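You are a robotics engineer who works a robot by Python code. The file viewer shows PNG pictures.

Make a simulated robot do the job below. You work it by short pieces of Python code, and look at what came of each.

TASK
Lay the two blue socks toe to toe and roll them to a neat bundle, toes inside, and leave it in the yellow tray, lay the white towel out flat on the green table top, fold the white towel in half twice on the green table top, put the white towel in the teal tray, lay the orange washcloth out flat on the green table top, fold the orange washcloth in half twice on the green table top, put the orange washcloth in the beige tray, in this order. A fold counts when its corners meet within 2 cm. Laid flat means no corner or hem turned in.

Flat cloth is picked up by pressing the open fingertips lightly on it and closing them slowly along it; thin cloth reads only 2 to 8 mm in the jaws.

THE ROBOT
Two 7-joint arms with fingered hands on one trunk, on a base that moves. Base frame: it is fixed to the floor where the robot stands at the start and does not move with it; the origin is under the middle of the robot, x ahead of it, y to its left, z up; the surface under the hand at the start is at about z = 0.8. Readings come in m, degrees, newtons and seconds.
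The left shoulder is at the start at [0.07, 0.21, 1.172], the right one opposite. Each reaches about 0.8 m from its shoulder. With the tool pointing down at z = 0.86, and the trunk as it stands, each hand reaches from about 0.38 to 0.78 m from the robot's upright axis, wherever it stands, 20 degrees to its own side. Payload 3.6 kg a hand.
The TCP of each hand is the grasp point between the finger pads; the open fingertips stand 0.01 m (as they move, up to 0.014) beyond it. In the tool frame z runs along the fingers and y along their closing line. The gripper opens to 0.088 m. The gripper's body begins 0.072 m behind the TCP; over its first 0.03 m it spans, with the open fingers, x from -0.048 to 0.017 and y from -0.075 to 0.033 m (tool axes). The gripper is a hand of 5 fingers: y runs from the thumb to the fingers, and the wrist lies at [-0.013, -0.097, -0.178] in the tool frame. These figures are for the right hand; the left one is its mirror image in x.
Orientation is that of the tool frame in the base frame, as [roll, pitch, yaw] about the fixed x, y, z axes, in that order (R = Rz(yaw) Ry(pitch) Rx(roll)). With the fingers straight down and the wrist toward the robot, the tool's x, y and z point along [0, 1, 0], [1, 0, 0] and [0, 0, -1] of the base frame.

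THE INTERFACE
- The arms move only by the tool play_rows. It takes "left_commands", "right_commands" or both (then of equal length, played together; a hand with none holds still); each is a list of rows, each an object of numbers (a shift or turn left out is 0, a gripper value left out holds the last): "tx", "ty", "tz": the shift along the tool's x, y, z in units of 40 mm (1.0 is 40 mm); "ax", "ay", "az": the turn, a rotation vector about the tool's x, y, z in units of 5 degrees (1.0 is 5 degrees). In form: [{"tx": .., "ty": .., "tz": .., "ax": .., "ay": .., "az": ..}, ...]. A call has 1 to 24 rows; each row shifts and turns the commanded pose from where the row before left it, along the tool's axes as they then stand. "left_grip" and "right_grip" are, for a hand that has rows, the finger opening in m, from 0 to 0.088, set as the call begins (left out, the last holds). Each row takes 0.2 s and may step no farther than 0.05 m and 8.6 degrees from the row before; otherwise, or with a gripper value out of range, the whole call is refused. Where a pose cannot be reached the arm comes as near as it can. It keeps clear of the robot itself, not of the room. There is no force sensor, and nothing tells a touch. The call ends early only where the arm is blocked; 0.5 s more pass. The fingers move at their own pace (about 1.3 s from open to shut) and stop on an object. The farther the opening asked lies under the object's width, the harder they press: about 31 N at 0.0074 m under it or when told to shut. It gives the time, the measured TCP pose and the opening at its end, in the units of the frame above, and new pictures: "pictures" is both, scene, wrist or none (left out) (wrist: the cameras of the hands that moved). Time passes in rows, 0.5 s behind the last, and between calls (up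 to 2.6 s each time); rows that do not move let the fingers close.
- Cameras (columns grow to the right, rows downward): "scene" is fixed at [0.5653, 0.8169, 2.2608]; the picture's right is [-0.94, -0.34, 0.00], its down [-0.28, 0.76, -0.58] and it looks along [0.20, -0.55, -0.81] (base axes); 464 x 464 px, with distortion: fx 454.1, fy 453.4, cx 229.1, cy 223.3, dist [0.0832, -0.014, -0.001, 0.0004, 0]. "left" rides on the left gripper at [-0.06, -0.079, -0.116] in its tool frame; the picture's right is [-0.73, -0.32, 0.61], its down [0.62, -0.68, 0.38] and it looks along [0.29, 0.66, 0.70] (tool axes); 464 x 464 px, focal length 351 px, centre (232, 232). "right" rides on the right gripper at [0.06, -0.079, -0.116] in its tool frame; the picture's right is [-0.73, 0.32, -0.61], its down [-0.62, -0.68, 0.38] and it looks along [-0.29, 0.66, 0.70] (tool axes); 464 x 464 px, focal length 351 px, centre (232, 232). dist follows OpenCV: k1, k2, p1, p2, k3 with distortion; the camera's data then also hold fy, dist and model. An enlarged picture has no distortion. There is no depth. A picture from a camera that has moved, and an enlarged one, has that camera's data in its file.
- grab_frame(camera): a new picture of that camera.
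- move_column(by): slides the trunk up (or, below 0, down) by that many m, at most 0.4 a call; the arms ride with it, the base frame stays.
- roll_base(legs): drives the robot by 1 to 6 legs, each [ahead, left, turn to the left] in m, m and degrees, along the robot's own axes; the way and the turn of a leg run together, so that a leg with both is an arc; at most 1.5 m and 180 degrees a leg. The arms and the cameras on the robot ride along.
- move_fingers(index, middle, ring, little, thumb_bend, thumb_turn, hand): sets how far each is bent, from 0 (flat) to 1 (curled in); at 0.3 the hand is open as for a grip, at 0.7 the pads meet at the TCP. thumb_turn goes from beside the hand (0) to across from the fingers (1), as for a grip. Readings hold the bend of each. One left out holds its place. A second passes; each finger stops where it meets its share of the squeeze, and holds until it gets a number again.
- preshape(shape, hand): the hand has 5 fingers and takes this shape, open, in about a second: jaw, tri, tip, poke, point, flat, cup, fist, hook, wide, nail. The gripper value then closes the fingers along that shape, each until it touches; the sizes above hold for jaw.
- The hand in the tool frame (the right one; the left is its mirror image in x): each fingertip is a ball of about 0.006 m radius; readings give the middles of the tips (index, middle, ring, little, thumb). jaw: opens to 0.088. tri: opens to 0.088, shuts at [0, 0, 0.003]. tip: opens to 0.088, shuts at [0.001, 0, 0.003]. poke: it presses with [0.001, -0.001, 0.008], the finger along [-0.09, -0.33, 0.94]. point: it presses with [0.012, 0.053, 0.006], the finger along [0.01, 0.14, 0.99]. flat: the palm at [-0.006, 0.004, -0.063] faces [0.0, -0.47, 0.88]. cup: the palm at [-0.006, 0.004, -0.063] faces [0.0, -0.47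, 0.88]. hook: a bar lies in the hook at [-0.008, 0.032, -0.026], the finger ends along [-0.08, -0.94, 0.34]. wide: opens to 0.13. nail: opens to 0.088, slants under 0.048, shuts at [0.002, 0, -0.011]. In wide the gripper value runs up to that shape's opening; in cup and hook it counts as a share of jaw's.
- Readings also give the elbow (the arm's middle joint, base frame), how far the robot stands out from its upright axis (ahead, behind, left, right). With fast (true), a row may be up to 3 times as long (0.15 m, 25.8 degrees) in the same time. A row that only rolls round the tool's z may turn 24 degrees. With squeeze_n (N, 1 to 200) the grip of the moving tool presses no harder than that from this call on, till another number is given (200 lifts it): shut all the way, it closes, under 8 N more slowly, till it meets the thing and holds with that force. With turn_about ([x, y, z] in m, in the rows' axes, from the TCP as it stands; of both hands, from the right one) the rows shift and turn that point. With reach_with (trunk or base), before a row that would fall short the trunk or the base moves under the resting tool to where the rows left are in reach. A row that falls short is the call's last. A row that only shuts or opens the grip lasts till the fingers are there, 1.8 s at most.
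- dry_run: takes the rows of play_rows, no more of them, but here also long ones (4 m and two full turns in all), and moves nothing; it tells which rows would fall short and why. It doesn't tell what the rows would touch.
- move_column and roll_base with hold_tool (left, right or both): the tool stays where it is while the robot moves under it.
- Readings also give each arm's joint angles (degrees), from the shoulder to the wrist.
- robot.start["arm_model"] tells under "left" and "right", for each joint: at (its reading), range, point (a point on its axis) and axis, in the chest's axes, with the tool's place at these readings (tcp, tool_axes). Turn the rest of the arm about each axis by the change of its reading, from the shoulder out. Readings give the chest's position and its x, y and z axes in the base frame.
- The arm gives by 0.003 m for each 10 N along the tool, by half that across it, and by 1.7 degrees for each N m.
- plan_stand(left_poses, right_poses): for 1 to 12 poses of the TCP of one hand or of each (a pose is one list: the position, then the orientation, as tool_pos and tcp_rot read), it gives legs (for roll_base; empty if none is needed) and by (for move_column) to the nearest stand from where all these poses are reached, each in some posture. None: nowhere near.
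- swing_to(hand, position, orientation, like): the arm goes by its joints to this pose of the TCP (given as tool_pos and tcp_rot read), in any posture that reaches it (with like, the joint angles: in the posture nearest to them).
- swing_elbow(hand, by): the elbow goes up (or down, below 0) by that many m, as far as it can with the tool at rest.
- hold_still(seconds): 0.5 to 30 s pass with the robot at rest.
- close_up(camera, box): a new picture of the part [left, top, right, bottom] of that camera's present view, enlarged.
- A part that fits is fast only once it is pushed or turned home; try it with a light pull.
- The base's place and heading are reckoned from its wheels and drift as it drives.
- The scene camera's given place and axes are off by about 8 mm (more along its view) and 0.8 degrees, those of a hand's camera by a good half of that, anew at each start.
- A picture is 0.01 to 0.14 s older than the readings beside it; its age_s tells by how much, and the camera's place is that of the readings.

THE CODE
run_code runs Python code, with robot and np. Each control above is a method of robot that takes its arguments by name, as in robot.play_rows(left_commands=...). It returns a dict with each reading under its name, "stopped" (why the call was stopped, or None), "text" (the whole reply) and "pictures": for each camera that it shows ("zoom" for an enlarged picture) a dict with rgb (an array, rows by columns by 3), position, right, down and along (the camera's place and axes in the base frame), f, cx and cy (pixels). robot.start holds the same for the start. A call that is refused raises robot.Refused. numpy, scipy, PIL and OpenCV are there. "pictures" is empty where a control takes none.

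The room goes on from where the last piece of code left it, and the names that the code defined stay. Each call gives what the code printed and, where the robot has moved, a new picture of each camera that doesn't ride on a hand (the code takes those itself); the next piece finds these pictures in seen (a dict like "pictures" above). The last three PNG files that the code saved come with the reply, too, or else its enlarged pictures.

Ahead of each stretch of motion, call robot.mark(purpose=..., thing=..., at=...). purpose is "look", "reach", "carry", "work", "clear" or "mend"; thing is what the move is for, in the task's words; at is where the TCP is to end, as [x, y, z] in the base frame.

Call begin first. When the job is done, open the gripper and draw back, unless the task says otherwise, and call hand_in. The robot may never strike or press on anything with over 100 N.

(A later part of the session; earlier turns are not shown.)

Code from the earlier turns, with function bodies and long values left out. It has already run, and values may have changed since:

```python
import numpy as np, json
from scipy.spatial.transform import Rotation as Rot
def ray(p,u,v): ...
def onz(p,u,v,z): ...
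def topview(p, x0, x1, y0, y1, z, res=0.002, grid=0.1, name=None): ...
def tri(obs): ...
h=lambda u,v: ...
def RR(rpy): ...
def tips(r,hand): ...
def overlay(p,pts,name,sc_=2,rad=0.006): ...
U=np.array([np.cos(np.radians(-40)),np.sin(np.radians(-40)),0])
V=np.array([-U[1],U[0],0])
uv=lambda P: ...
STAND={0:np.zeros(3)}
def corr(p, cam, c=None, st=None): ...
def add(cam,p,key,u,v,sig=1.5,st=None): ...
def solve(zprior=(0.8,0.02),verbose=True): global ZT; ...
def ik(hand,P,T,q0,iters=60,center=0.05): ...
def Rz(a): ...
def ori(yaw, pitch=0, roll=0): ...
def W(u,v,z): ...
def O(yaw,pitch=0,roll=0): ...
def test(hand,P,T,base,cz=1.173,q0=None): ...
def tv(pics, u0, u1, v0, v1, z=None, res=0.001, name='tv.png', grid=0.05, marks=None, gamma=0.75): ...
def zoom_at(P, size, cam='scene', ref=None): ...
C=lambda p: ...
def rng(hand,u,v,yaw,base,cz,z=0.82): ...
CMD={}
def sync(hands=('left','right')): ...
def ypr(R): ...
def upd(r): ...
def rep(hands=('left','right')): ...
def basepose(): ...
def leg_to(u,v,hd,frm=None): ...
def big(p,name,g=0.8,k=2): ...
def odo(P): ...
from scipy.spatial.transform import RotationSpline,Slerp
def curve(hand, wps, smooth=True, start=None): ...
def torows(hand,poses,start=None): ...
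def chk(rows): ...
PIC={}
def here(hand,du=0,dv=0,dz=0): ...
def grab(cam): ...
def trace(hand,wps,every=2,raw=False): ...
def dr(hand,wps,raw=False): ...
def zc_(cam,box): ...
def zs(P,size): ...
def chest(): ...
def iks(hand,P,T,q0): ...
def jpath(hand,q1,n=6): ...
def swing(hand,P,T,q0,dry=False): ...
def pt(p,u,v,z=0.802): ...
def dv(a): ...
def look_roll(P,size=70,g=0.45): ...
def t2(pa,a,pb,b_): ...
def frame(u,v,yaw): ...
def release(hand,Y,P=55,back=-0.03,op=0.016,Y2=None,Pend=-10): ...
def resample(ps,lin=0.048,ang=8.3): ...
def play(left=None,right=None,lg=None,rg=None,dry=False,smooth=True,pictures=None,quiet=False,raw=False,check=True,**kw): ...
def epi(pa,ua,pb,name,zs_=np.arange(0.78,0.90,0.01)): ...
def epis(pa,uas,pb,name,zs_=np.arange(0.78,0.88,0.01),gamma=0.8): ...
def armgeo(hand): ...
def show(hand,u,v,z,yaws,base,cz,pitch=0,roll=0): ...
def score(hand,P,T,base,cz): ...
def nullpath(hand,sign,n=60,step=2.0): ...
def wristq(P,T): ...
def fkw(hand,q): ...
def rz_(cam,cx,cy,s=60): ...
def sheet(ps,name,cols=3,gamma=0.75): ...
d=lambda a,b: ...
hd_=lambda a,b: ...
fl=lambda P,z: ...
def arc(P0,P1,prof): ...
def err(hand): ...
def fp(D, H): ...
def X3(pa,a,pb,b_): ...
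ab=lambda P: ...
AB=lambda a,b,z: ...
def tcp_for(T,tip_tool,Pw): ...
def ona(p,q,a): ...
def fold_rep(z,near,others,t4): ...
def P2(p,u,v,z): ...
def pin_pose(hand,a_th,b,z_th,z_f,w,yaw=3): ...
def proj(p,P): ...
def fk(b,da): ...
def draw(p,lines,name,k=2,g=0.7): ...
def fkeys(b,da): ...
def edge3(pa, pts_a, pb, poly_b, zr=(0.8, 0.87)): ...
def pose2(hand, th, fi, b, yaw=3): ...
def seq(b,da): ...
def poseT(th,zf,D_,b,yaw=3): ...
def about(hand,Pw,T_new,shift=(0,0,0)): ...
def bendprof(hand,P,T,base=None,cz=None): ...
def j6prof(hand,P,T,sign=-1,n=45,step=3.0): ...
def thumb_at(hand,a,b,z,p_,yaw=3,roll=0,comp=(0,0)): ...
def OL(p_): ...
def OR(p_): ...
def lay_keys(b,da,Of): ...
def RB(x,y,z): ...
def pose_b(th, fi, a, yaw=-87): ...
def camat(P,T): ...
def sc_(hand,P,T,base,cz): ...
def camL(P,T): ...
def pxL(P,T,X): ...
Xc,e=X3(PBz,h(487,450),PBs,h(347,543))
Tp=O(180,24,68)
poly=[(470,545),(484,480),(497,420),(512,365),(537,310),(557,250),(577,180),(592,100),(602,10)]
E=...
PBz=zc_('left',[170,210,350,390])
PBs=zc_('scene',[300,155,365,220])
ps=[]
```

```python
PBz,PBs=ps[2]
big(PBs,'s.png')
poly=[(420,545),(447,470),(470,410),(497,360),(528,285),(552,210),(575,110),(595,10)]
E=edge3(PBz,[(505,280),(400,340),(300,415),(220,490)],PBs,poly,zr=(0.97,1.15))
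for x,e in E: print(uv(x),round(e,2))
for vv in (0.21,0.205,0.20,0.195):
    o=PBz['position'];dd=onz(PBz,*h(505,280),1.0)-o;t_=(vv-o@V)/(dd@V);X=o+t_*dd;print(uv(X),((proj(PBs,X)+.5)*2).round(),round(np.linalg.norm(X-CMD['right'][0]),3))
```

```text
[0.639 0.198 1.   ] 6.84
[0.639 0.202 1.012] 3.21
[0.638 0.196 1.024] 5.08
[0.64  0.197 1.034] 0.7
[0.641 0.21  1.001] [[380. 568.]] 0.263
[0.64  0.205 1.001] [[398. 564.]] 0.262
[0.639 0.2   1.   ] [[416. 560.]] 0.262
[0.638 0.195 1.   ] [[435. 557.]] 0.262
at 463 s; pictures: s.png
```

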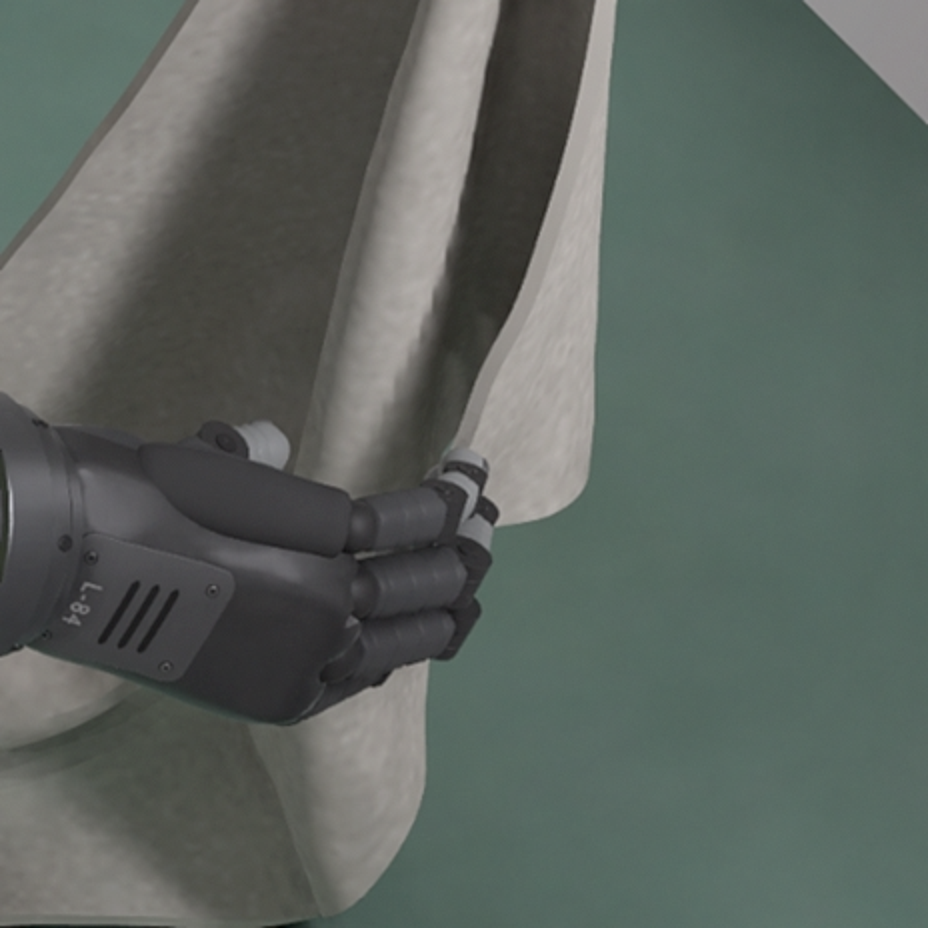

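```python
Pt=W(0.639,0.181,1.012)
robot.mark(purpose='mend',thing='white towel',at=Pt.tolist())
r=play(left=[(2,W(0.640,0.212,1.022),Tp),(3,Pt,Tp)],quiet=True)
PBz=zc_('left',[170,210,350,390])
r=play(left=[(5,Pt,Tp)],lg=0.0,squeeze_n=14)
PCz=zc_('left',[170,210,350,390]);PCs=zc_('scene',[300,155,365,220])
sheet([PBz,PCz,PCs],'z.png',gamma=0.65)
```

```text
t 466.1 stopped None base [0.184 0.24  3.   ] chest z 1.2588
  left [0.6375 0.1841 1.0123] [179.7  24.5  67.8] err mm [-1.5  3.1  0.3] w 0.0 q [52, 29, -67, 96, 117, -54, -152] elb [0.462 0.594 1.093] bend [0.68, 0.71, 0.72, 0.72, 0.7, 1.0] tipz [1.0055 1.0188 1.0334 1.0493 1.0115]
at 466 s; pictures: scene, z.png
```

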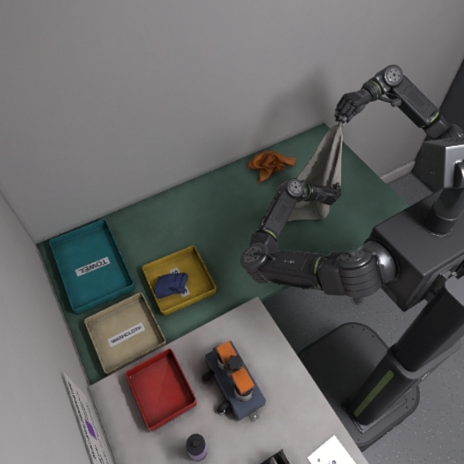

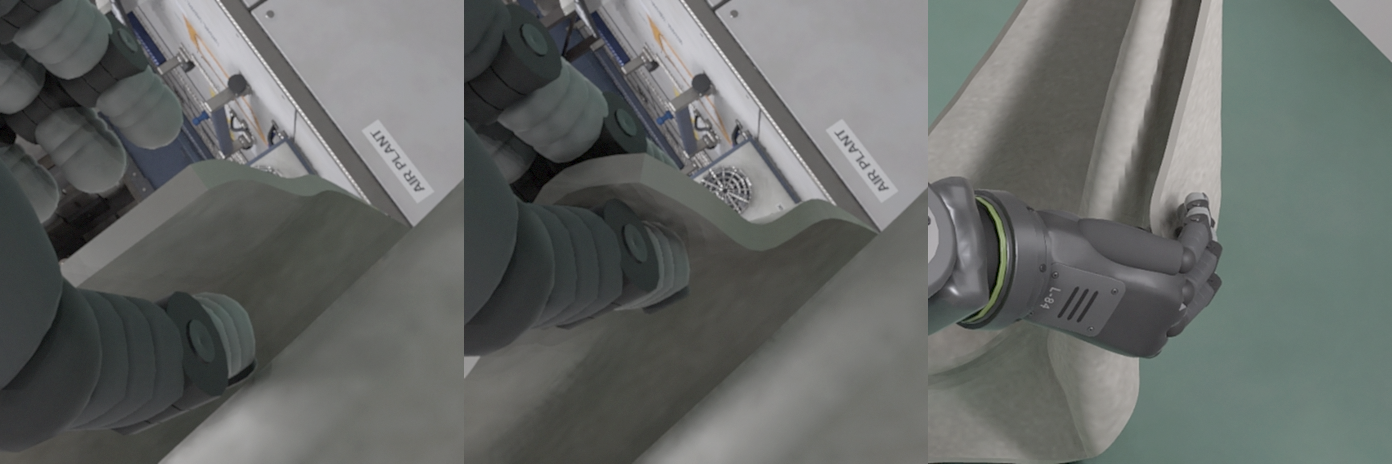

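```python
def trace2(hand,wps,base,cz,q0,start,every=3,pr=True):
    Rb=Rz(base[2]-40);c=W(base[0],base[1],cz);q=np.array(q0,float);out=[]
    for i,(P,T) in enumerate(curve(hand,wps,start=start)):
        q,ep,er,pts=ik(hand,Rb.T@(P-c),Rb.T@T,q,iters=25);out.append((q.copy(),ep,er,uv(c+Rb@pts[3])))
        if pr and (i%every==every-1 or ep>0.003):print(i+1,q.round(0),round(ep,3),round(er,1),'elb',uv(c+Rb@pts[3]))
    return out
def keys1(un,vh):
    uf=un+0.258
    Rk=[(W(uf,vh,1.295),O(88,-35,-5)),(W(uf,vh-0.15,1.16),O(88,-20,-5)),(W(uf,vh-0.28,1.04),O(88,-5,-5)),(W(uf-.005,vh-0.14,0.95),O(88,15,-12)),(W(uf-.01,vh-0.02,0.835),O(88,35,-20))]
    Lk=[(W(un,vh,1.295),O(-87,-35,0)),(W(un,vh-0.15,1.16),O(-87,-30,0)),(W(un,vh-0.28,1.04),O(-87,-25,0)),(W(un-.005,vh-0.14,0.95),O(-87,-35,0)),(W(un-.01,vh-0.02,0.835),O(-87,-45,0))]
    return Lk,Rk
for base in [(0.184,0.24,3),(0.26,0.20,12),(0.26,0.24,12),(0.26,0.24,3),(0.28,0.26,15),(0.24,0.26,15)]:
  for cz in (1.258,1.2):
    Lk,Rk=keys1(0.575,0.30)
    print(base,cz,'L',[(round(s[0]),round(s[1],2)) for s in [sc_('left',*k,base,cz) for k in Lk]],'R',[(round(s[0]),round(s[1],2)) for s in [sc_('right',*k,base,cz) for k in Rk]])
```

```text
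(0.184, 0.24, 3) 1.258 L [(43, 0.36), (14, 0.36), (4, 0.45), (15, 0.41), (48, 0.49)] R [(71, 0.59), (71, 0.57), (75, 0.58), (44, 0.55), (999, 0.62)]
(0.184, 0.24, 3) 1.2 L [(48, 0.39), (18, 0.37), (6, 0.44), (11, 0.39), (42, 0.45)] R [(999, 0.6), (77, 0.57), (78, 0.58), (48, 0.54), (999, 0.6)]
(0.26, 0.2, 12) 1.258 L [(45, 0.33), (11, 0.31), (5, 0.39), (12, 0.37), (48, 0.47)] R [(43, 0.49), (48, 0.46), (50, 0.47), (28, 0.46), (42, 0.55)]
(0.26, 0.2, 12) 1.2 L [(50, 0.35), (15, 0.32), (1, 0.38), (8, 0.34), (42, 0.42)] R [(49, 0.51), (53, 0.47), (55, 0.47), (33, 0.44), (46, 0.52)]
(0.26, 0.24, 12) 1.258 L [(38, 0.32), (6, 0.33), (4, 0.42), (7, 0.38), (43, 0.46)] R [(46, 0.48), (53, 0.46), (55, 0.48), (28, 0.45), (40, 0.53)]
(0.26, 0.24, 12) 1.2 L [(44, 0.35), (11, 0.33), (2, 0.41), (5, 0.35), (37, 0.42)] R [(52, 0.5), (58, 0.47), (59, 0.48), (33, 0.44), (44, 0.5)]
(0.26, 0.24, 3) 1.258 L [(37, 0.29), (2, 0.29), (10, 0.39), (2, 0.35), (41, 0.44)] R [(50, 0.52), (56, 0.49), (57, 0.51), (31, 0.48), (41, 0.56)]
(0.26, 0.24, 3) 1.2 L [(43, 0.32), (6, 0.3), (8, 0.38), (3, 0.32), (35, 0.4)] R [(56, 0.53), (60, 0.5), (62, 0.51), (36, 0.47), (45, 0.53)]
(0.28, 0.26, 15) 1.258 L [(34, 0.31), (3, 0.33), (5, 0.43), (4, 0.38), (39, 0.46)] R [(44, 0.45), (52, 0.44), (54, 0.46), (25, 0.42), (40, 0.49)]
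(0.28, 0.26, 15) 1.2 L [(40, 0.34), (8, 0.34), (4, 0.42), (3, 0.35), (33, 0.41)] R [(49, 0.47), (57, 0.45), (59, 0.46), (30, 0.4), (44, 0.47)]
(0.24, 0.26, 15) 1.258 L [(37, 0.35), (10, 0.36), (3, 0.46), (10, 0.41), (44, 0.48)] R [(50, 0.49), (57, 0.48), (59, 0.5), (29, 0.45), (39, 0.52)]
(0.24, 0.26, 15) 1.2 L [(43, 0.38), (14, 0.37), (5, 0.45), (8, 0.39), (37, 0.44)] R [(56, 0.51), (62, 0.48), (64, 0.5), (34, 0.44), (43, 0.5)]
at 466 s; pictures: none, as the robot has not moved
```

```python
robot.mark(purpose='mend',thing='white towel',at=W(0.575,0.31,1.295).tolist())
r=upd(robot.roll_base(legs=[leg_to(0.25,0.24,13)]));sync();STAND[5]=STAND[4].copy();cur_stand=5
rep()
PL,TL=CMD['left'];PR,TR=CMD['right']
PRh,PLh=W(0.833,0.31,1.295),W(0.578,0.31,1.295)
d0=PL-PR;d1=PLh-PRh;print(uv(d0),np.linalg.norm(d0))
wl=[];wr=[]
S_l=Slerp([0,1],Rot.from_matrix([TL,O(-87,-30,0)]));S_r=Slerp([0,1],Rot.from_matrix([TR,O(88,-35,-5)]))
for s in (0.25,0.5,0.75,1.0):
    dd=(1-s)*d0+s*d1;dd*= (0.243 if s<1 else 0.255)/np.linalg.norm(dd)
    pr_=(1-s)*PR+s*PRh
    wr.append((5,pr_,S_r(s).as_matrix()));wl.append((5,pr_+dd,S_l(s).as_matrix()))
    print(uv(wl[-1][1]),ypr(wl[-1][2]),'hem dir in left tool',(wl[-1][2].T@(-dd)/np.linalg.norm(dd)).round(2),'right',(wr[-1][2].T@dd/np.linalg.norm(dd)).round(2))
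trace('left',wl,every=5);trace('right',wr,every=5)
play(left=wl,right=wr,dry=True)
```

```text
t 468.1 stopped None base [ 0.253  0.237 12.9  ] chest z 1.2592
  left [0.7075 0.2613 1.0129] [-170.4   24.6   67.6] err mm [0. 0. 0.] w 0.0 q [52, 29, -67, 96, 117, -54, -152] elb [0.468 0.634 1.092] bend [0.69, 0.71, 0.72, 0.72, 0.7, 1.0] tipz [1.0047 1.0193 1.034  1.0499 1.0121]
  right [0.7795 0.2439 1.2526] [106.9 -40.1   1.9] err mm [0. 0. 0.] w 0.0001 q [67, 41, -39, 84, 132, -77, -51] elb [ 0.637 -0.081  1.185] bend [0.6, 0.73, 0.72, 0.72, 0.32, 1.0] tipz [1.2559 1.2478 1.2513 1.259  1.2506]
[-0.072  0.017 -0.24 ] 0.2508869267219797
[0.66  0.275 1.06 ] [-128.3  -11.8   56.7] hem dir in left tool [ 0.95 -0.27 -0.13] right [ 0.52 -0.39  0.76]
[0.61  0.287 1.13 ] [-108.5  -25.2   39.1] hem dir in left tool [ 0.98 -0.21 -0.06] right [ 0.81 -0.23  0.54]
[0.586 0.298 1.218] [-96.7 -29.7  19.7] hem dir in left tool [ 0.99 -0.11  0.01] right [ 0.97 -0.08  0.22]
[0.578 0.31  1.295] [-87. -30.  -0.] hem dir in left tool [1.   0.05 0.03] right [ 1.    0.02 -0.09]
5 [  48.   34.  -58.  111.  108.  -56. -115.] 0.0 0.0 elb [0.443 0.655 1.09 ] wr [0.645 0.454 1.155]
10 [ 55.  41. -56. 125. 109. -52. -79.] 0.0 0.0 elb [0.44  0.687 1.131] wr [0.6   0.463 1.231]
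15 [ 68.  42. -51. 128. 115. -54. -44.] 0.0 0.0 elb [0.456 0.698 1.184] wr [0.582 0.472 1.322]
20 [ 79.  41. -48. 122. 122. -59. -17.] 0.0 0.0 elb [0.471 0.696 1.233] wr [0.581 0.483 1.401]
5 [ 73.  42. -47.  83. 132. -71. -51.] 0.0 0.0 elb [ 0.64  -0.081  1.209] wr [0.845 0.081 1.342]
10 [ 75.  40. -47.  83. 126. -67. -47.] 0.0 0.0 elb [ 0.646 -0.072  1.216] wr [0.84  0.095 1.357]
15 [ 78.  39. -49.  83. 121. -63. -43.] 0.0 0.0 elb [ 0.651 -0.062  1.225] wr [0.836 0.111 1.372]
20 [ 81.  37. -51.  83. 115. -60. -39.] 0.0 0.0 elb [ 0.656 -0.052  1.237] wr [0.831 0.129 1.386]
20 rows: every row is in reach
at 469 s; pictures: scene
```

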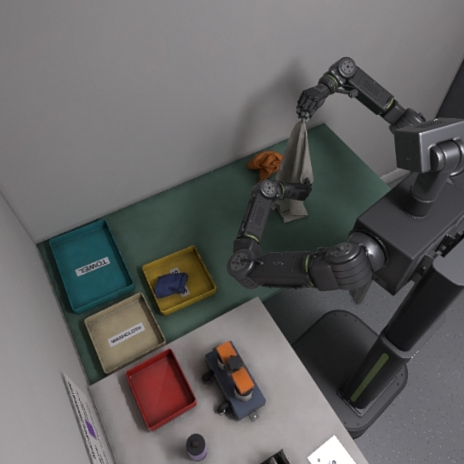

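```python
robot.mark(purpose='mend',thing='white towel',at=PLh.tolist())
r=play(left=wl,right=wr,pictures='wrist')
big(PIC['left'],'l.png');big(PIC['right'],'r.png');big(zc_('scene',[240,90,400,250]),'s.png')
```

```text
t 473.5 stopped None base [ 0.253  0.237 13.   ] chest z 1.2572
  left [0.5773 0.3139 1.2945] [-87.2 -30.2   0. ] err mm [-0.7  3.9 -0.5] w 0.0 q [96, 49, -67, 123, 136, -48, -28] elb [0.439 0.718 1.29 ] bend [0.69, 0.7, 0.72, 0.72, 0.7, 1.0] tipz [1.292  1.2927 1.2944 1.3034 1.2873]
  right [0.8336 0.3098 1.2946] [ 88.2 -34.7  -4.8] err mm [ 0.6 -0.2 -0.4] w 0.0001 q [81, 36, -50, 83, 114, -60, -38] elb [ 0.656 -0.055  1.235] bend [0.6, 0.73, 0.72, 0.72, 0.32, 1.0] tipz [1.2967 1.2909 1.2962 1.3057 1.2923]
at 474 s; pictures: scene, l.png, r.png, s.png
```

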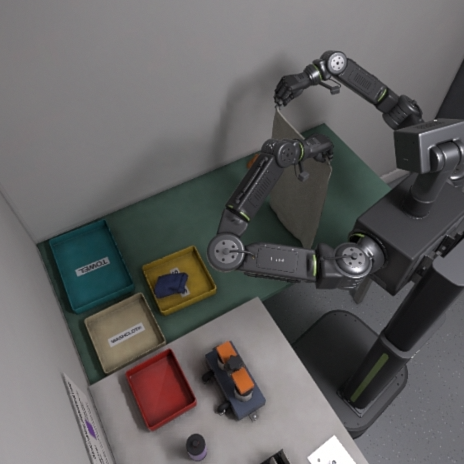

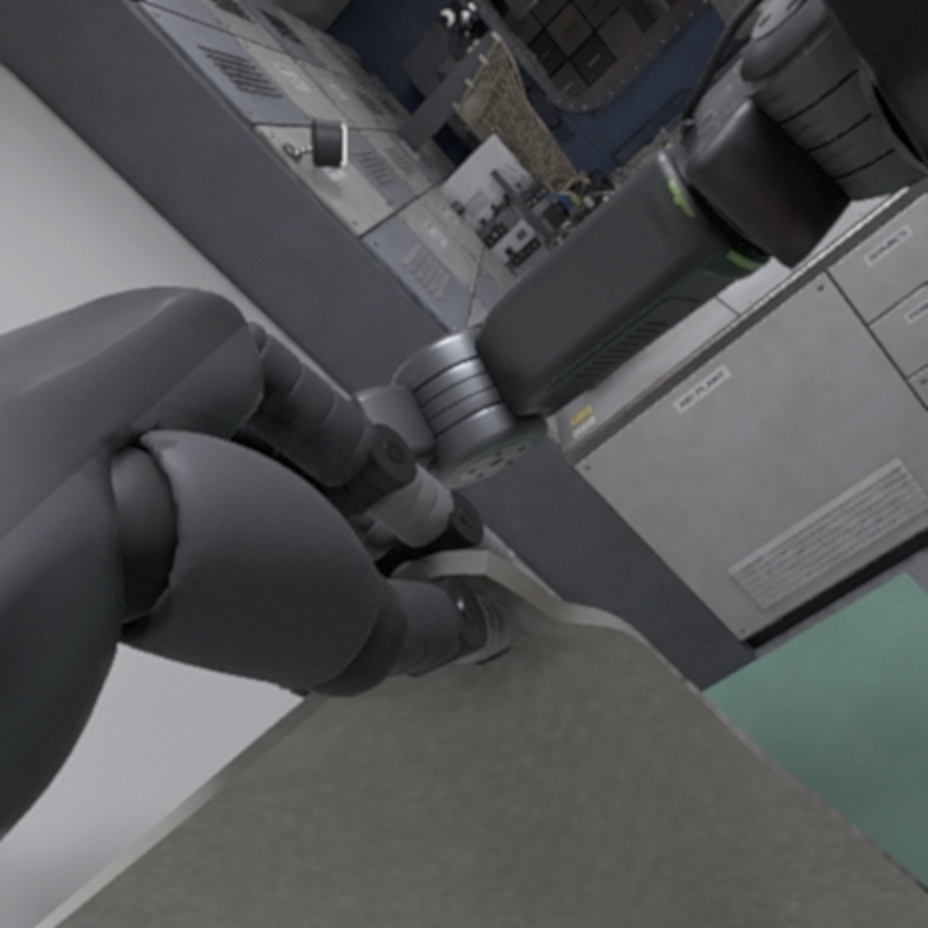

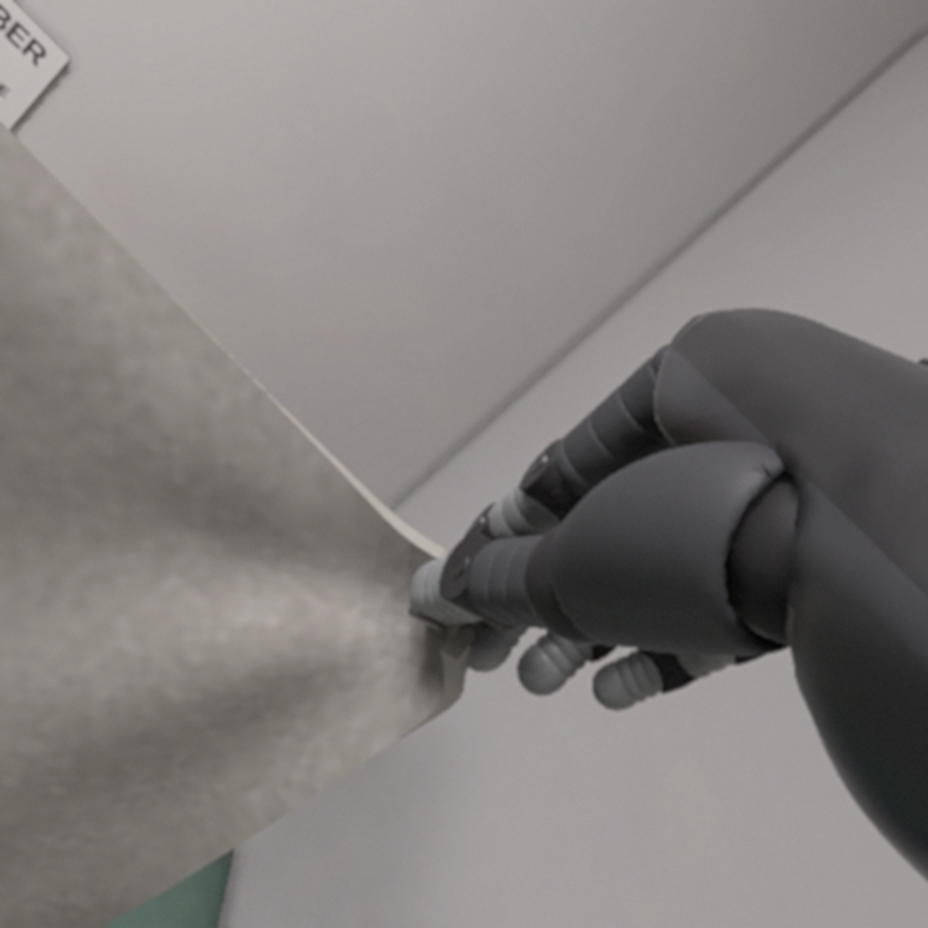

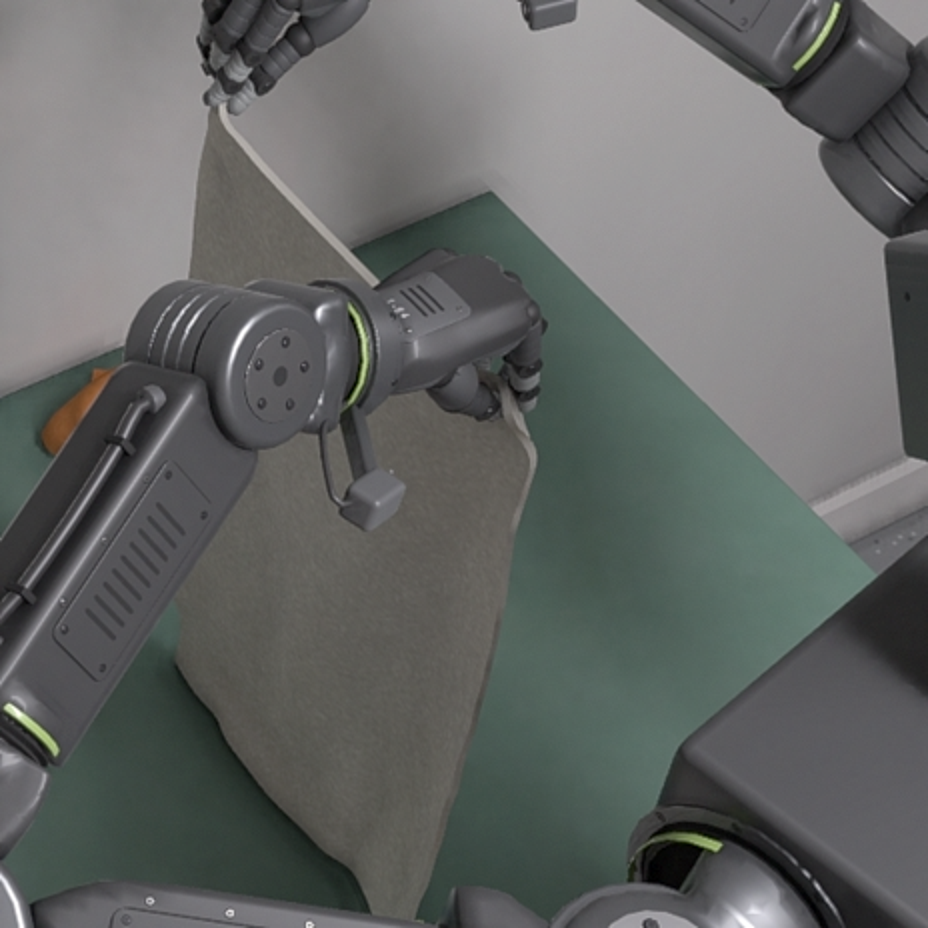

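```python
PS=zc_('scene',[255,185,335,265]);big(PS,'s.png')
def keys1(un,vh):
    uf=un+0.258
    Rk=[(3,W(uf,vh-0.04,1.295),O(88,-33,-5)),(7,W(uf,vh-0.18,1.16),O(88,-20,-5)),(6,W(uf,vh-0.30,1.03),O(88,-5,-5))]
    Lk=[(3,W(un,vh-0.04,1.295),O(-87,-28,0)),(7,W(un,vh-0.18,1.16),O(-87,-20,0)),(6,W(un,vh-0.30,1.03),O(-87,-12,0))]
    return Lk,Rk
wl,wr=keys1(0.578,0.31)
trace('left',wl,every=4);trace('right',wr,every=4);play(left=wl,right=wr,dry=True)
```

```text
4 [ 90.  34. -60. 121. 116. -52. -10.] 0.0 0.0 elb [0.503 0.669 1.272] wr [0.582 0.42  1.405]
8 [ 89.  21. -73. 121.  96. -45.   2.] 0.0 0.0 elb [0.545 0.609 1.259] wr [0.582 0.329 1.335]
12 [ 85.   5. -86. 112.  78. -42.  11.] 0.0 0.0 elb [0.574 0.527 1.232] wr [0.583 0.236 1.259]
16 [ 75. -12. -92.  94.  69. -43.   9.] 0.0 0.0 elb [0.571 0.435 1.181] wr [0.584 0.142 1.184]
4 [ 83.  44. -52.  83. 120. -65. -42.] 0.0 0.0 elb [ 0.642 -0.087  1.246] wr [0.833 0.078 1.393]
8 [ 77.  57. -58.  88. 124. -66. -52.] 0.0 0.0 elb [ 0.604 -0.142  1.232] wr [0.832 0.012 1.332]
12 [ 72.  66. -64.  87. 125. -68. -64.] 0.0 0.0 elb [ 0.57  -0.176  1.224] wr [ 0.831 -0.049  1.266]
16 [ 69.  70. -72.  82. 122. -67. -76.] 0.0 0.0 elb [ 0.552 -0.191  1.219] wr [ 0.83  -0.102  1.199]
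16 rows: every row is in reach
at 475 s; pictures: scene, s.png
```

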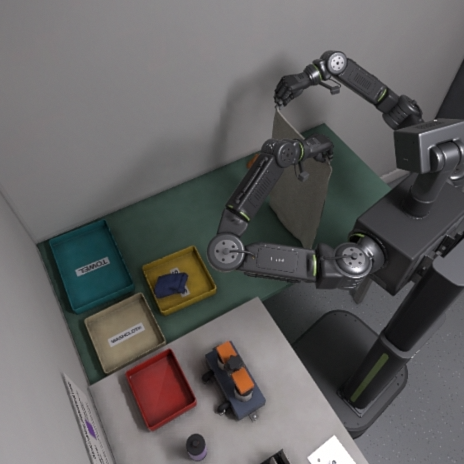

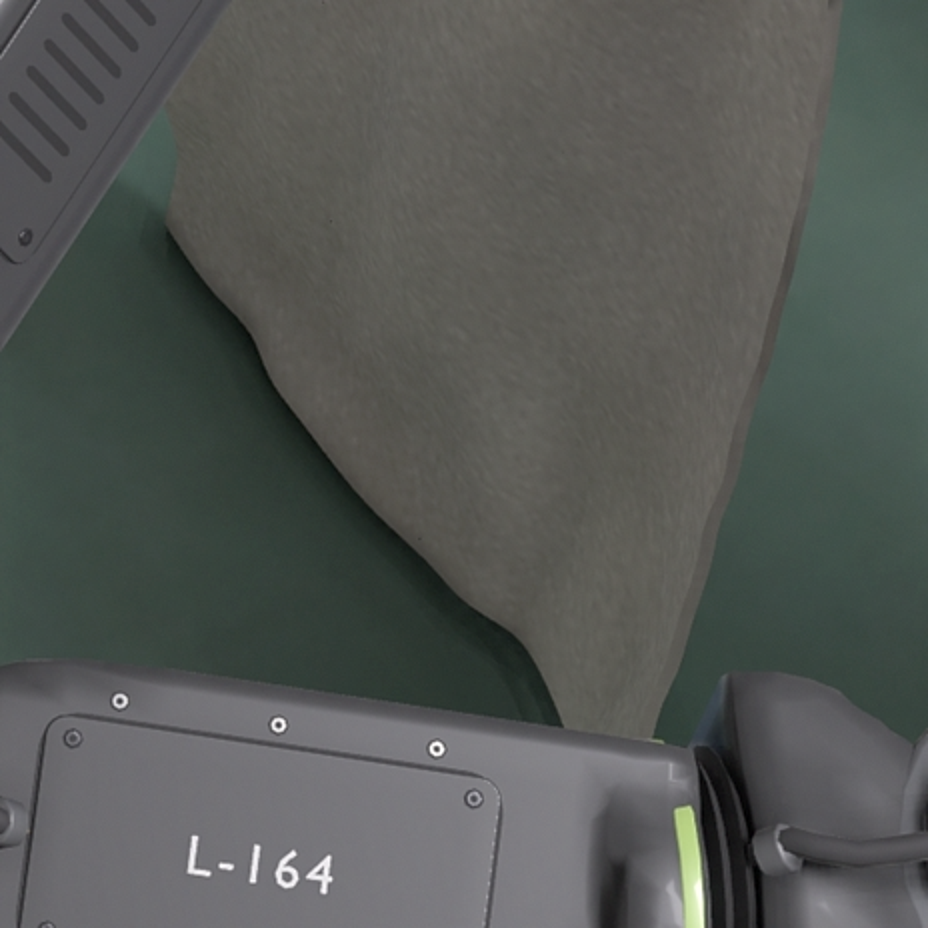

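```python
for px in [(168,228),(255,345),(380,515),(520,635),(565,728),(655,735)]:
    print(px,[uv(P2(PS,*px,z)) for z in (0.803,0.82)])
```

```text
(168, 228) [array([0.827, 0.315, 0.803]), array([0.816, 0.323, 0.82 ])]
(255, 345) [array([0.769, 0.316, 0.803]), array([0.759, 0.324, 0.82 ])]
(380, 515) [array([0.689, 0.318, 0.803]), array([0.68 , 0.325, 0.82 ])]
(520, 635) [array([0.626, 0.304, 0.803]), array([0.618, 0.312, 0.82 ])]
(565, 728) [array([0.589, 0.311, 0.803]), array([0.581, 0.319, 0.82 ])]
(655, 735) [array([0.572, 0.288, 0.803]), array([0.565, 0.296, 0.82 ])]
at 475 s; pictures: none, as the robot has not moved
```

```python
un,uf=0.578,0.836
ks=[(3,0.285,1.312,-28,-33),(5,0.19,1.235,-22,-25),(5,0.095,1.125,-16,-15),(5,0.025,1.005,-15,0)]
wl=[(n,W(un,v,z),O(-87,pl_,0)) for n,v,z,pl_,pr_ in ks];wr=[(n,W(uf,v,z),O(88,pr_,-5)) for n,v,z,pl_,pr_ in ks]
robot.mark(purpose='work',thing='white towel',at=wl[-1][1].tolist())
r=play(left=wl,right=wr,pictures='wrist')
big(PIC['left'],'l.png');big(PIC['right'],'r.png');PS=zc_('scene',[240,140,380,280]);big(PS,'s.png')
```

```text
t 479.7 stopped None base [ 0.253  0.237 13.   ] chest z 1.2601
  left [0.5778 0.0267 1.0063] [-87.  -14.9  -0.1] err mm [-0.2  1.7  1.3] w 0.0 q [79, -8, -101, 98, 66, -31, 15] elb [0.573 0.454 1.199] bend [0.69, 0.7, 0.72, 0.72, 0.7, 1.0] tipz [1.0026 1.0034 1.0065 1.016  1.0005]
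  right [0.8363 0.0253 1.0054] [88.   0.  -5.1] err mm [0.3 0.3 0.4] w 0.0001 q [56, 66, -57, 85, 108, -69, -67] elb [ 0.553 -0.181  1.192] bend [0.6, 0.74, 0.72, 0.72, 0.32, 1.0] tipz [1.0004 1.0054 1.0076 1.0186 1.0026]
at 481 s; pictures: scene, l.png, r.png, s.png
```

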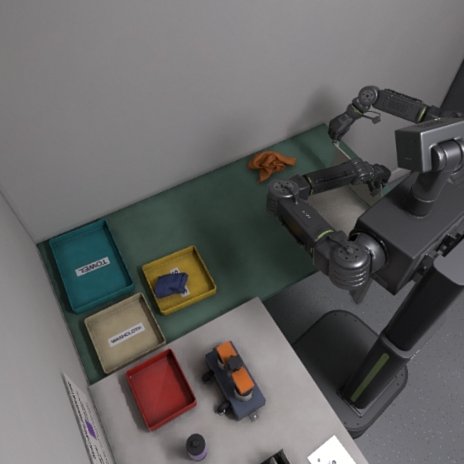

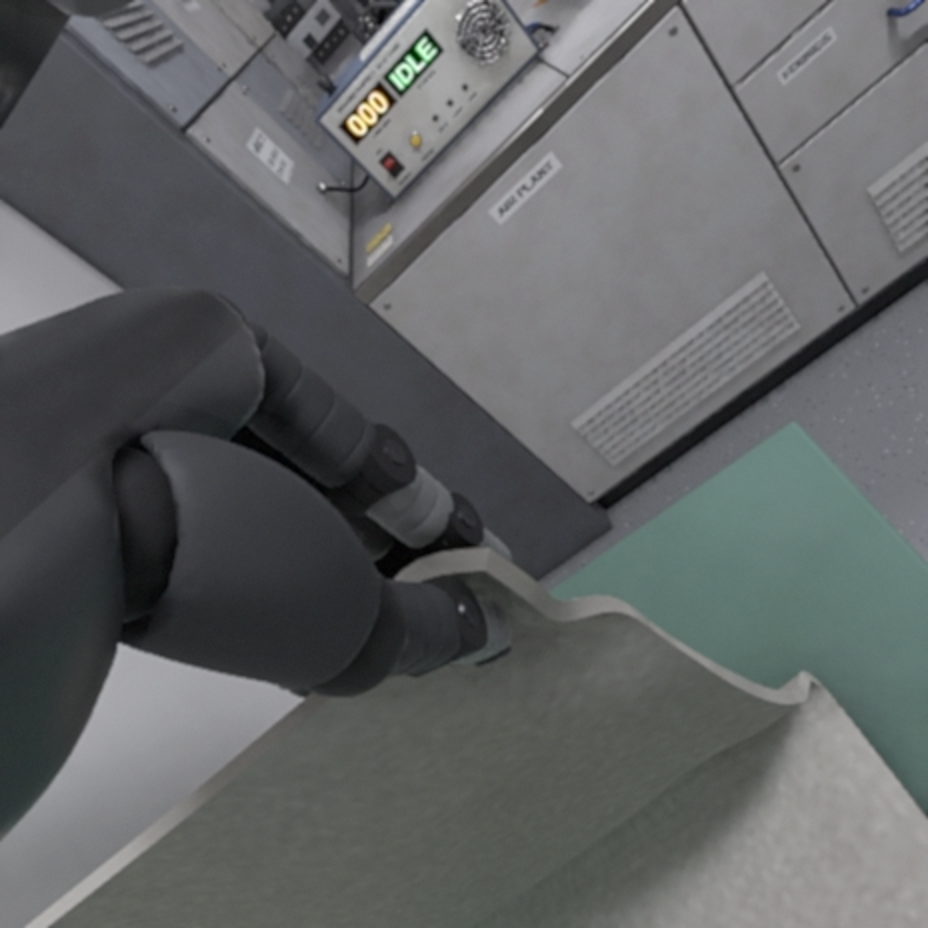

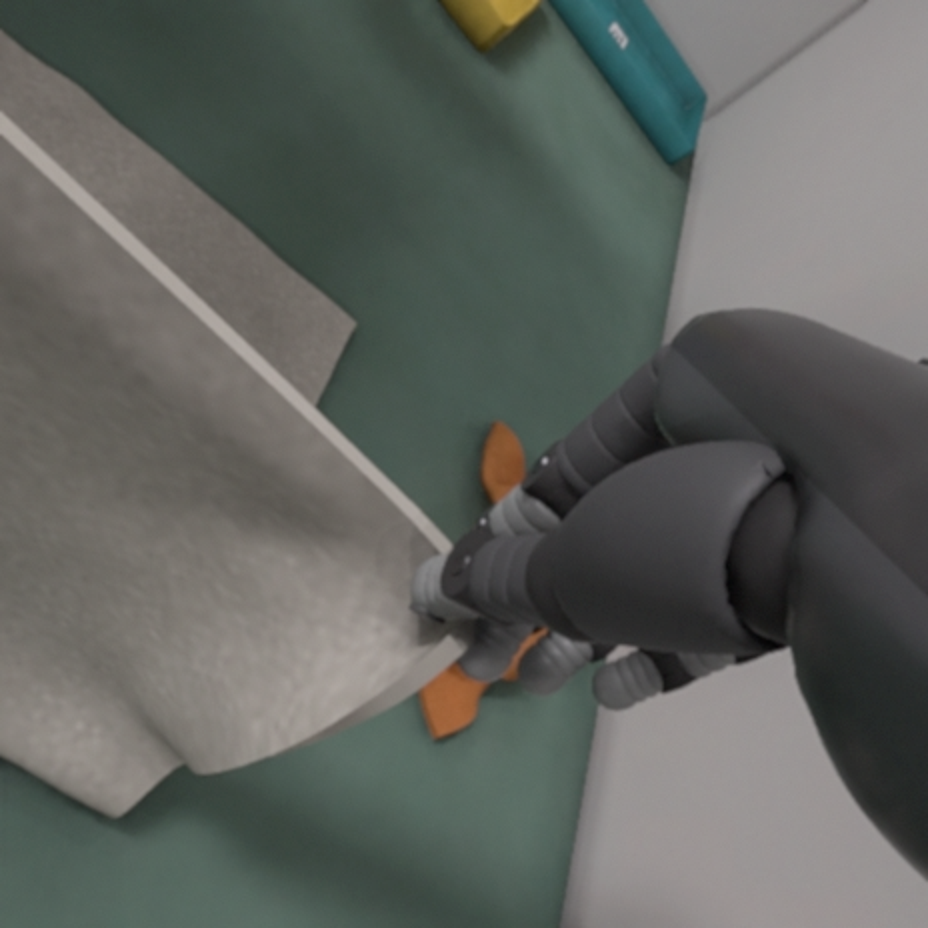

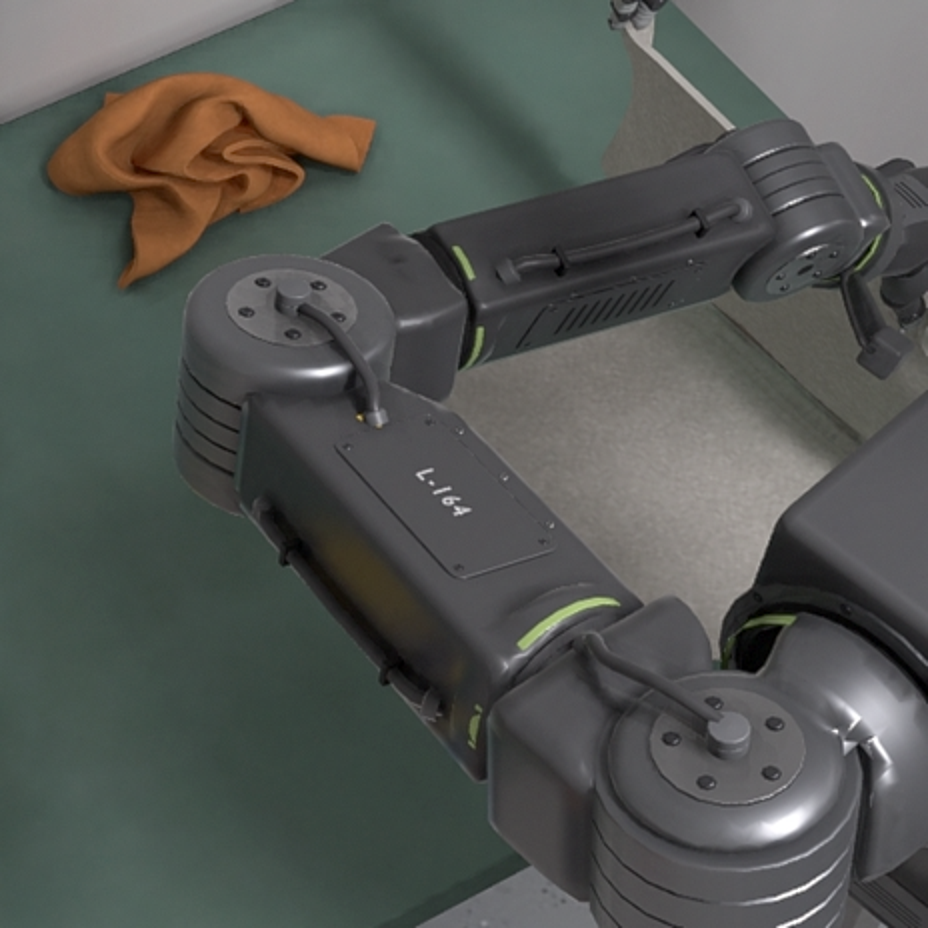

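```python
pr=PIC['right'];pl=PIC['left']
for nm,px in [('far corner',(357,323)),('far edge',(317,403)),('hem',(200,190)),('hem',(80,88)),('hem',(0,30)),('bend far',(118,818)),('bend',(0,758)),('far edge2',(185,767))]: print(nm,pt(pr,*px,0.805))
for nm,px in [('near bend',(812,677)),('near edge',(870,745)),('near edge',(927,818))]: print(nm,pt(pl,*px,0.805))
print('wash',pt(pr,498,421,0.802),pt(pr,436,740,0.802))
tv([pl,pr],0.5,0.95,-0.08,0.38,z=0.805,res=0.0005)
```

```text
far corner [0.822 0.278]
far edge [0.829 0.208]
hem [0.71  0.269]
hem [0.638 0.263]
hem [0.6   0.255]
bend far [ 0.854 -0.009]
bend [ 0.806 -0.009]
far edge2 [0.867 0.017]
near bend [ 0.556 -0.032]
near edge [0.551 0.001]
near edge [0.548 0.029]
wash [0.945 0.308] [0.983 0.087]
at 481 s; pictures: tv.png
```

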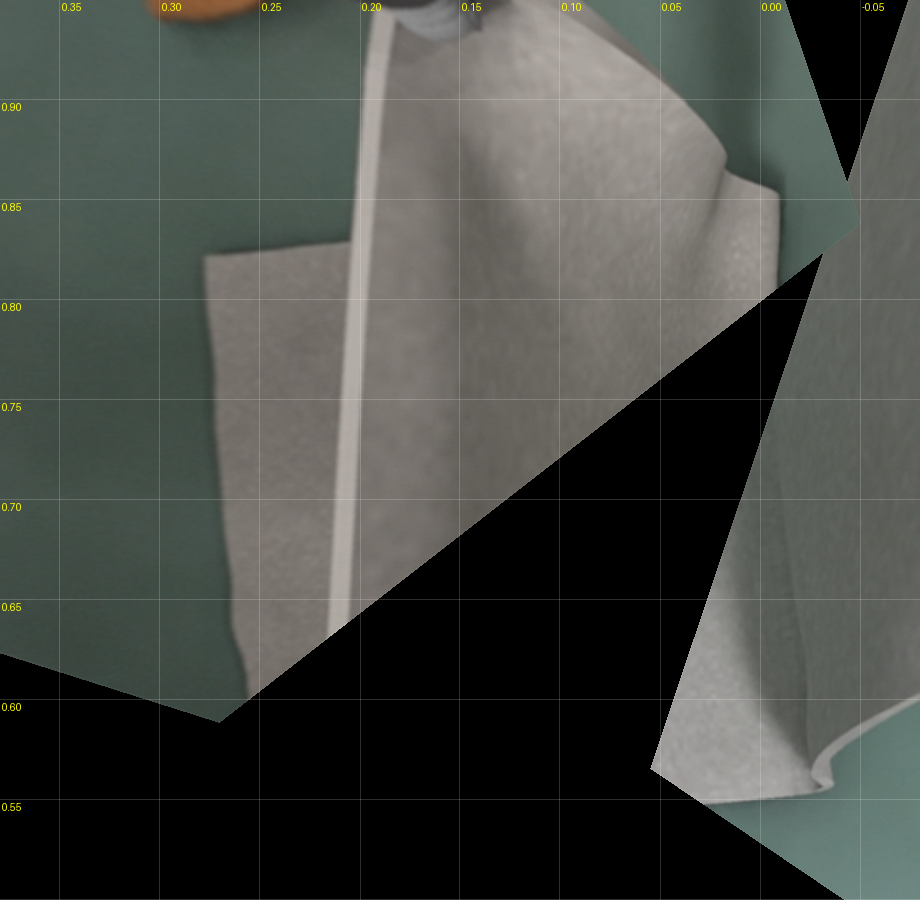

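```python
FO=np.array([0.528,0.2507]);FA=5.3
def FB(a,b,z):
    c,s=np.cos(np.radians(FA)),np.sin(np.radians(FA));return W(FO[0]+a*c-b*s,FO[1]+a*s+b*c,z)
def fb(P):
    c,s=np.cos(np.radians(FA)),np.sin(np.radians(FA));x,y=P@U-FO[0],P@V-FO[1];return np.array([x*c+y*s,-x*s+y*c,P[2]]).round(4)
print(fb(CMD['left'][0]),fb(CMD['right'][0]),fb(P2(pr,357,323,.805)),fb(P2(pr,118,818,.81)),fb(P2(pl,812,677,.81)),fb(P2(pl,927,818,.805)))
wl=[(5,FB(0.015,-0.14,0.975),O(-84,-28,0)),(5,FB(0.011,-0.065,0.91),O(-83,-40,0))]
wr=[(5,FB(0.273,-0.14,0.975),O(93,10,-10)),(5,FB(0.269,-0.057,0.91),O(96,22,-14))]
wl2=wl+[(5,FB(0.011,-0.022,0.83),O(-83,-48,0))];wr2=wr+[(5,FB(0.269,-0.008,0.83),O(96,42,-18))]
trace('left',wl2,every=5);trace('right',wr2,every=5);play(left=wl2,right=wr2,dry=True)
```

```text
[ 0.0289 -0.2294  1.005 ] [ 0.2858 -0.2532  1.005 ] [ 2.957e-01 -1.000e-04  8.050e-01] [ 0.2989 -0.2891  0.81  ] [ 0.001  -0.2815  0.81  ] [-7.000e-04 -2.228e-01  8.050e-01]
5 [ 58.  16. -95. 115.  50. -26.   7.] 0.0 0.0 elb [0.511 0.572 1.097] wr [0.551 0.282 1.086]
10 [  62.   28. -115.  111.   56.   10.   -6.] 0.0 0.0 elb [0.486 0.632 1.116] wr [0.534 0.376 0.984]
15 [  46.   31. -110.   91.   18.   32.   20.] 0.0 0.0 elb [0.434 0.633 1.061] wr [0.529 0.427 0.877]
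5 [ 70.  57. -80.  98.  90. -58. -46.] 0.0 0.0 elb [ 0.6   -0.145  1.199] wr [0.795 0.071 1.166]
10 [ 73.  39. -93.  94.  69. -57. -25.] 0.0 0.0 elb [ 0.644 -0.063  1.182] wr [0.767 0.192 1.108]
15 [  71.   15. -106.   73.   56.  -65.   -9.] 0.0 0.0 elb [0.656 0.062 1.151] wr [0.743 0.309 1.021]
15 rows: every row is in reach
at 481 s; pictures: scene
```

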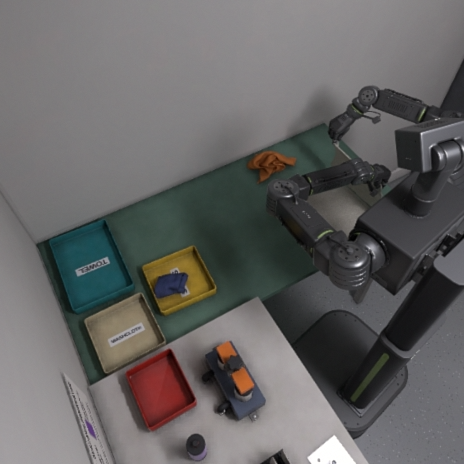

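```python
robot.mark(purpose='work',thing='white towel',at=wl[-1][1].tolist())
r=play(left=wl,right=wr,pictures='wrist')
big(PIC['left'],'l.png');big(PIC['right'],'r.png');PS=zc_('scene',[270,150,390,270]);big(PS,'s.png')
```

```text
t 483.8 stopped None base [ 0.253  0.237 13.   ] chest z 1.2573
  left [0.5443 0.1896 0.9077] [-83.5 -40.1   0. ] err mm [-0.7  2.6 -2.3] w 0.0 q [60, 29, -112, 111, 42, 8, 6] elb [0.474 0.639 1.103] bend [0.69, 0.7, 0.72, 0.72, 0.7, 1.0] tipz [0.906  0.907  0.9074 0.9157 0.8998]
  right [0.8001 0.2188 0.9095] [ 95.9  22.1 -14.1] err mm [-1.   0.  -0.5] w 0.0001 q [59, 38, -74, 95, 61, -68, -30] elb [ 0.622 -0.067  1.129] bend [0.6, 0.74, 0.72, 0.72, 0.32, 1.0] tipz [0.9007 0.9143 0.9157 0.9272 0.9052]
at 484 s; pictures: scene, l.png, r.png, s.png
```

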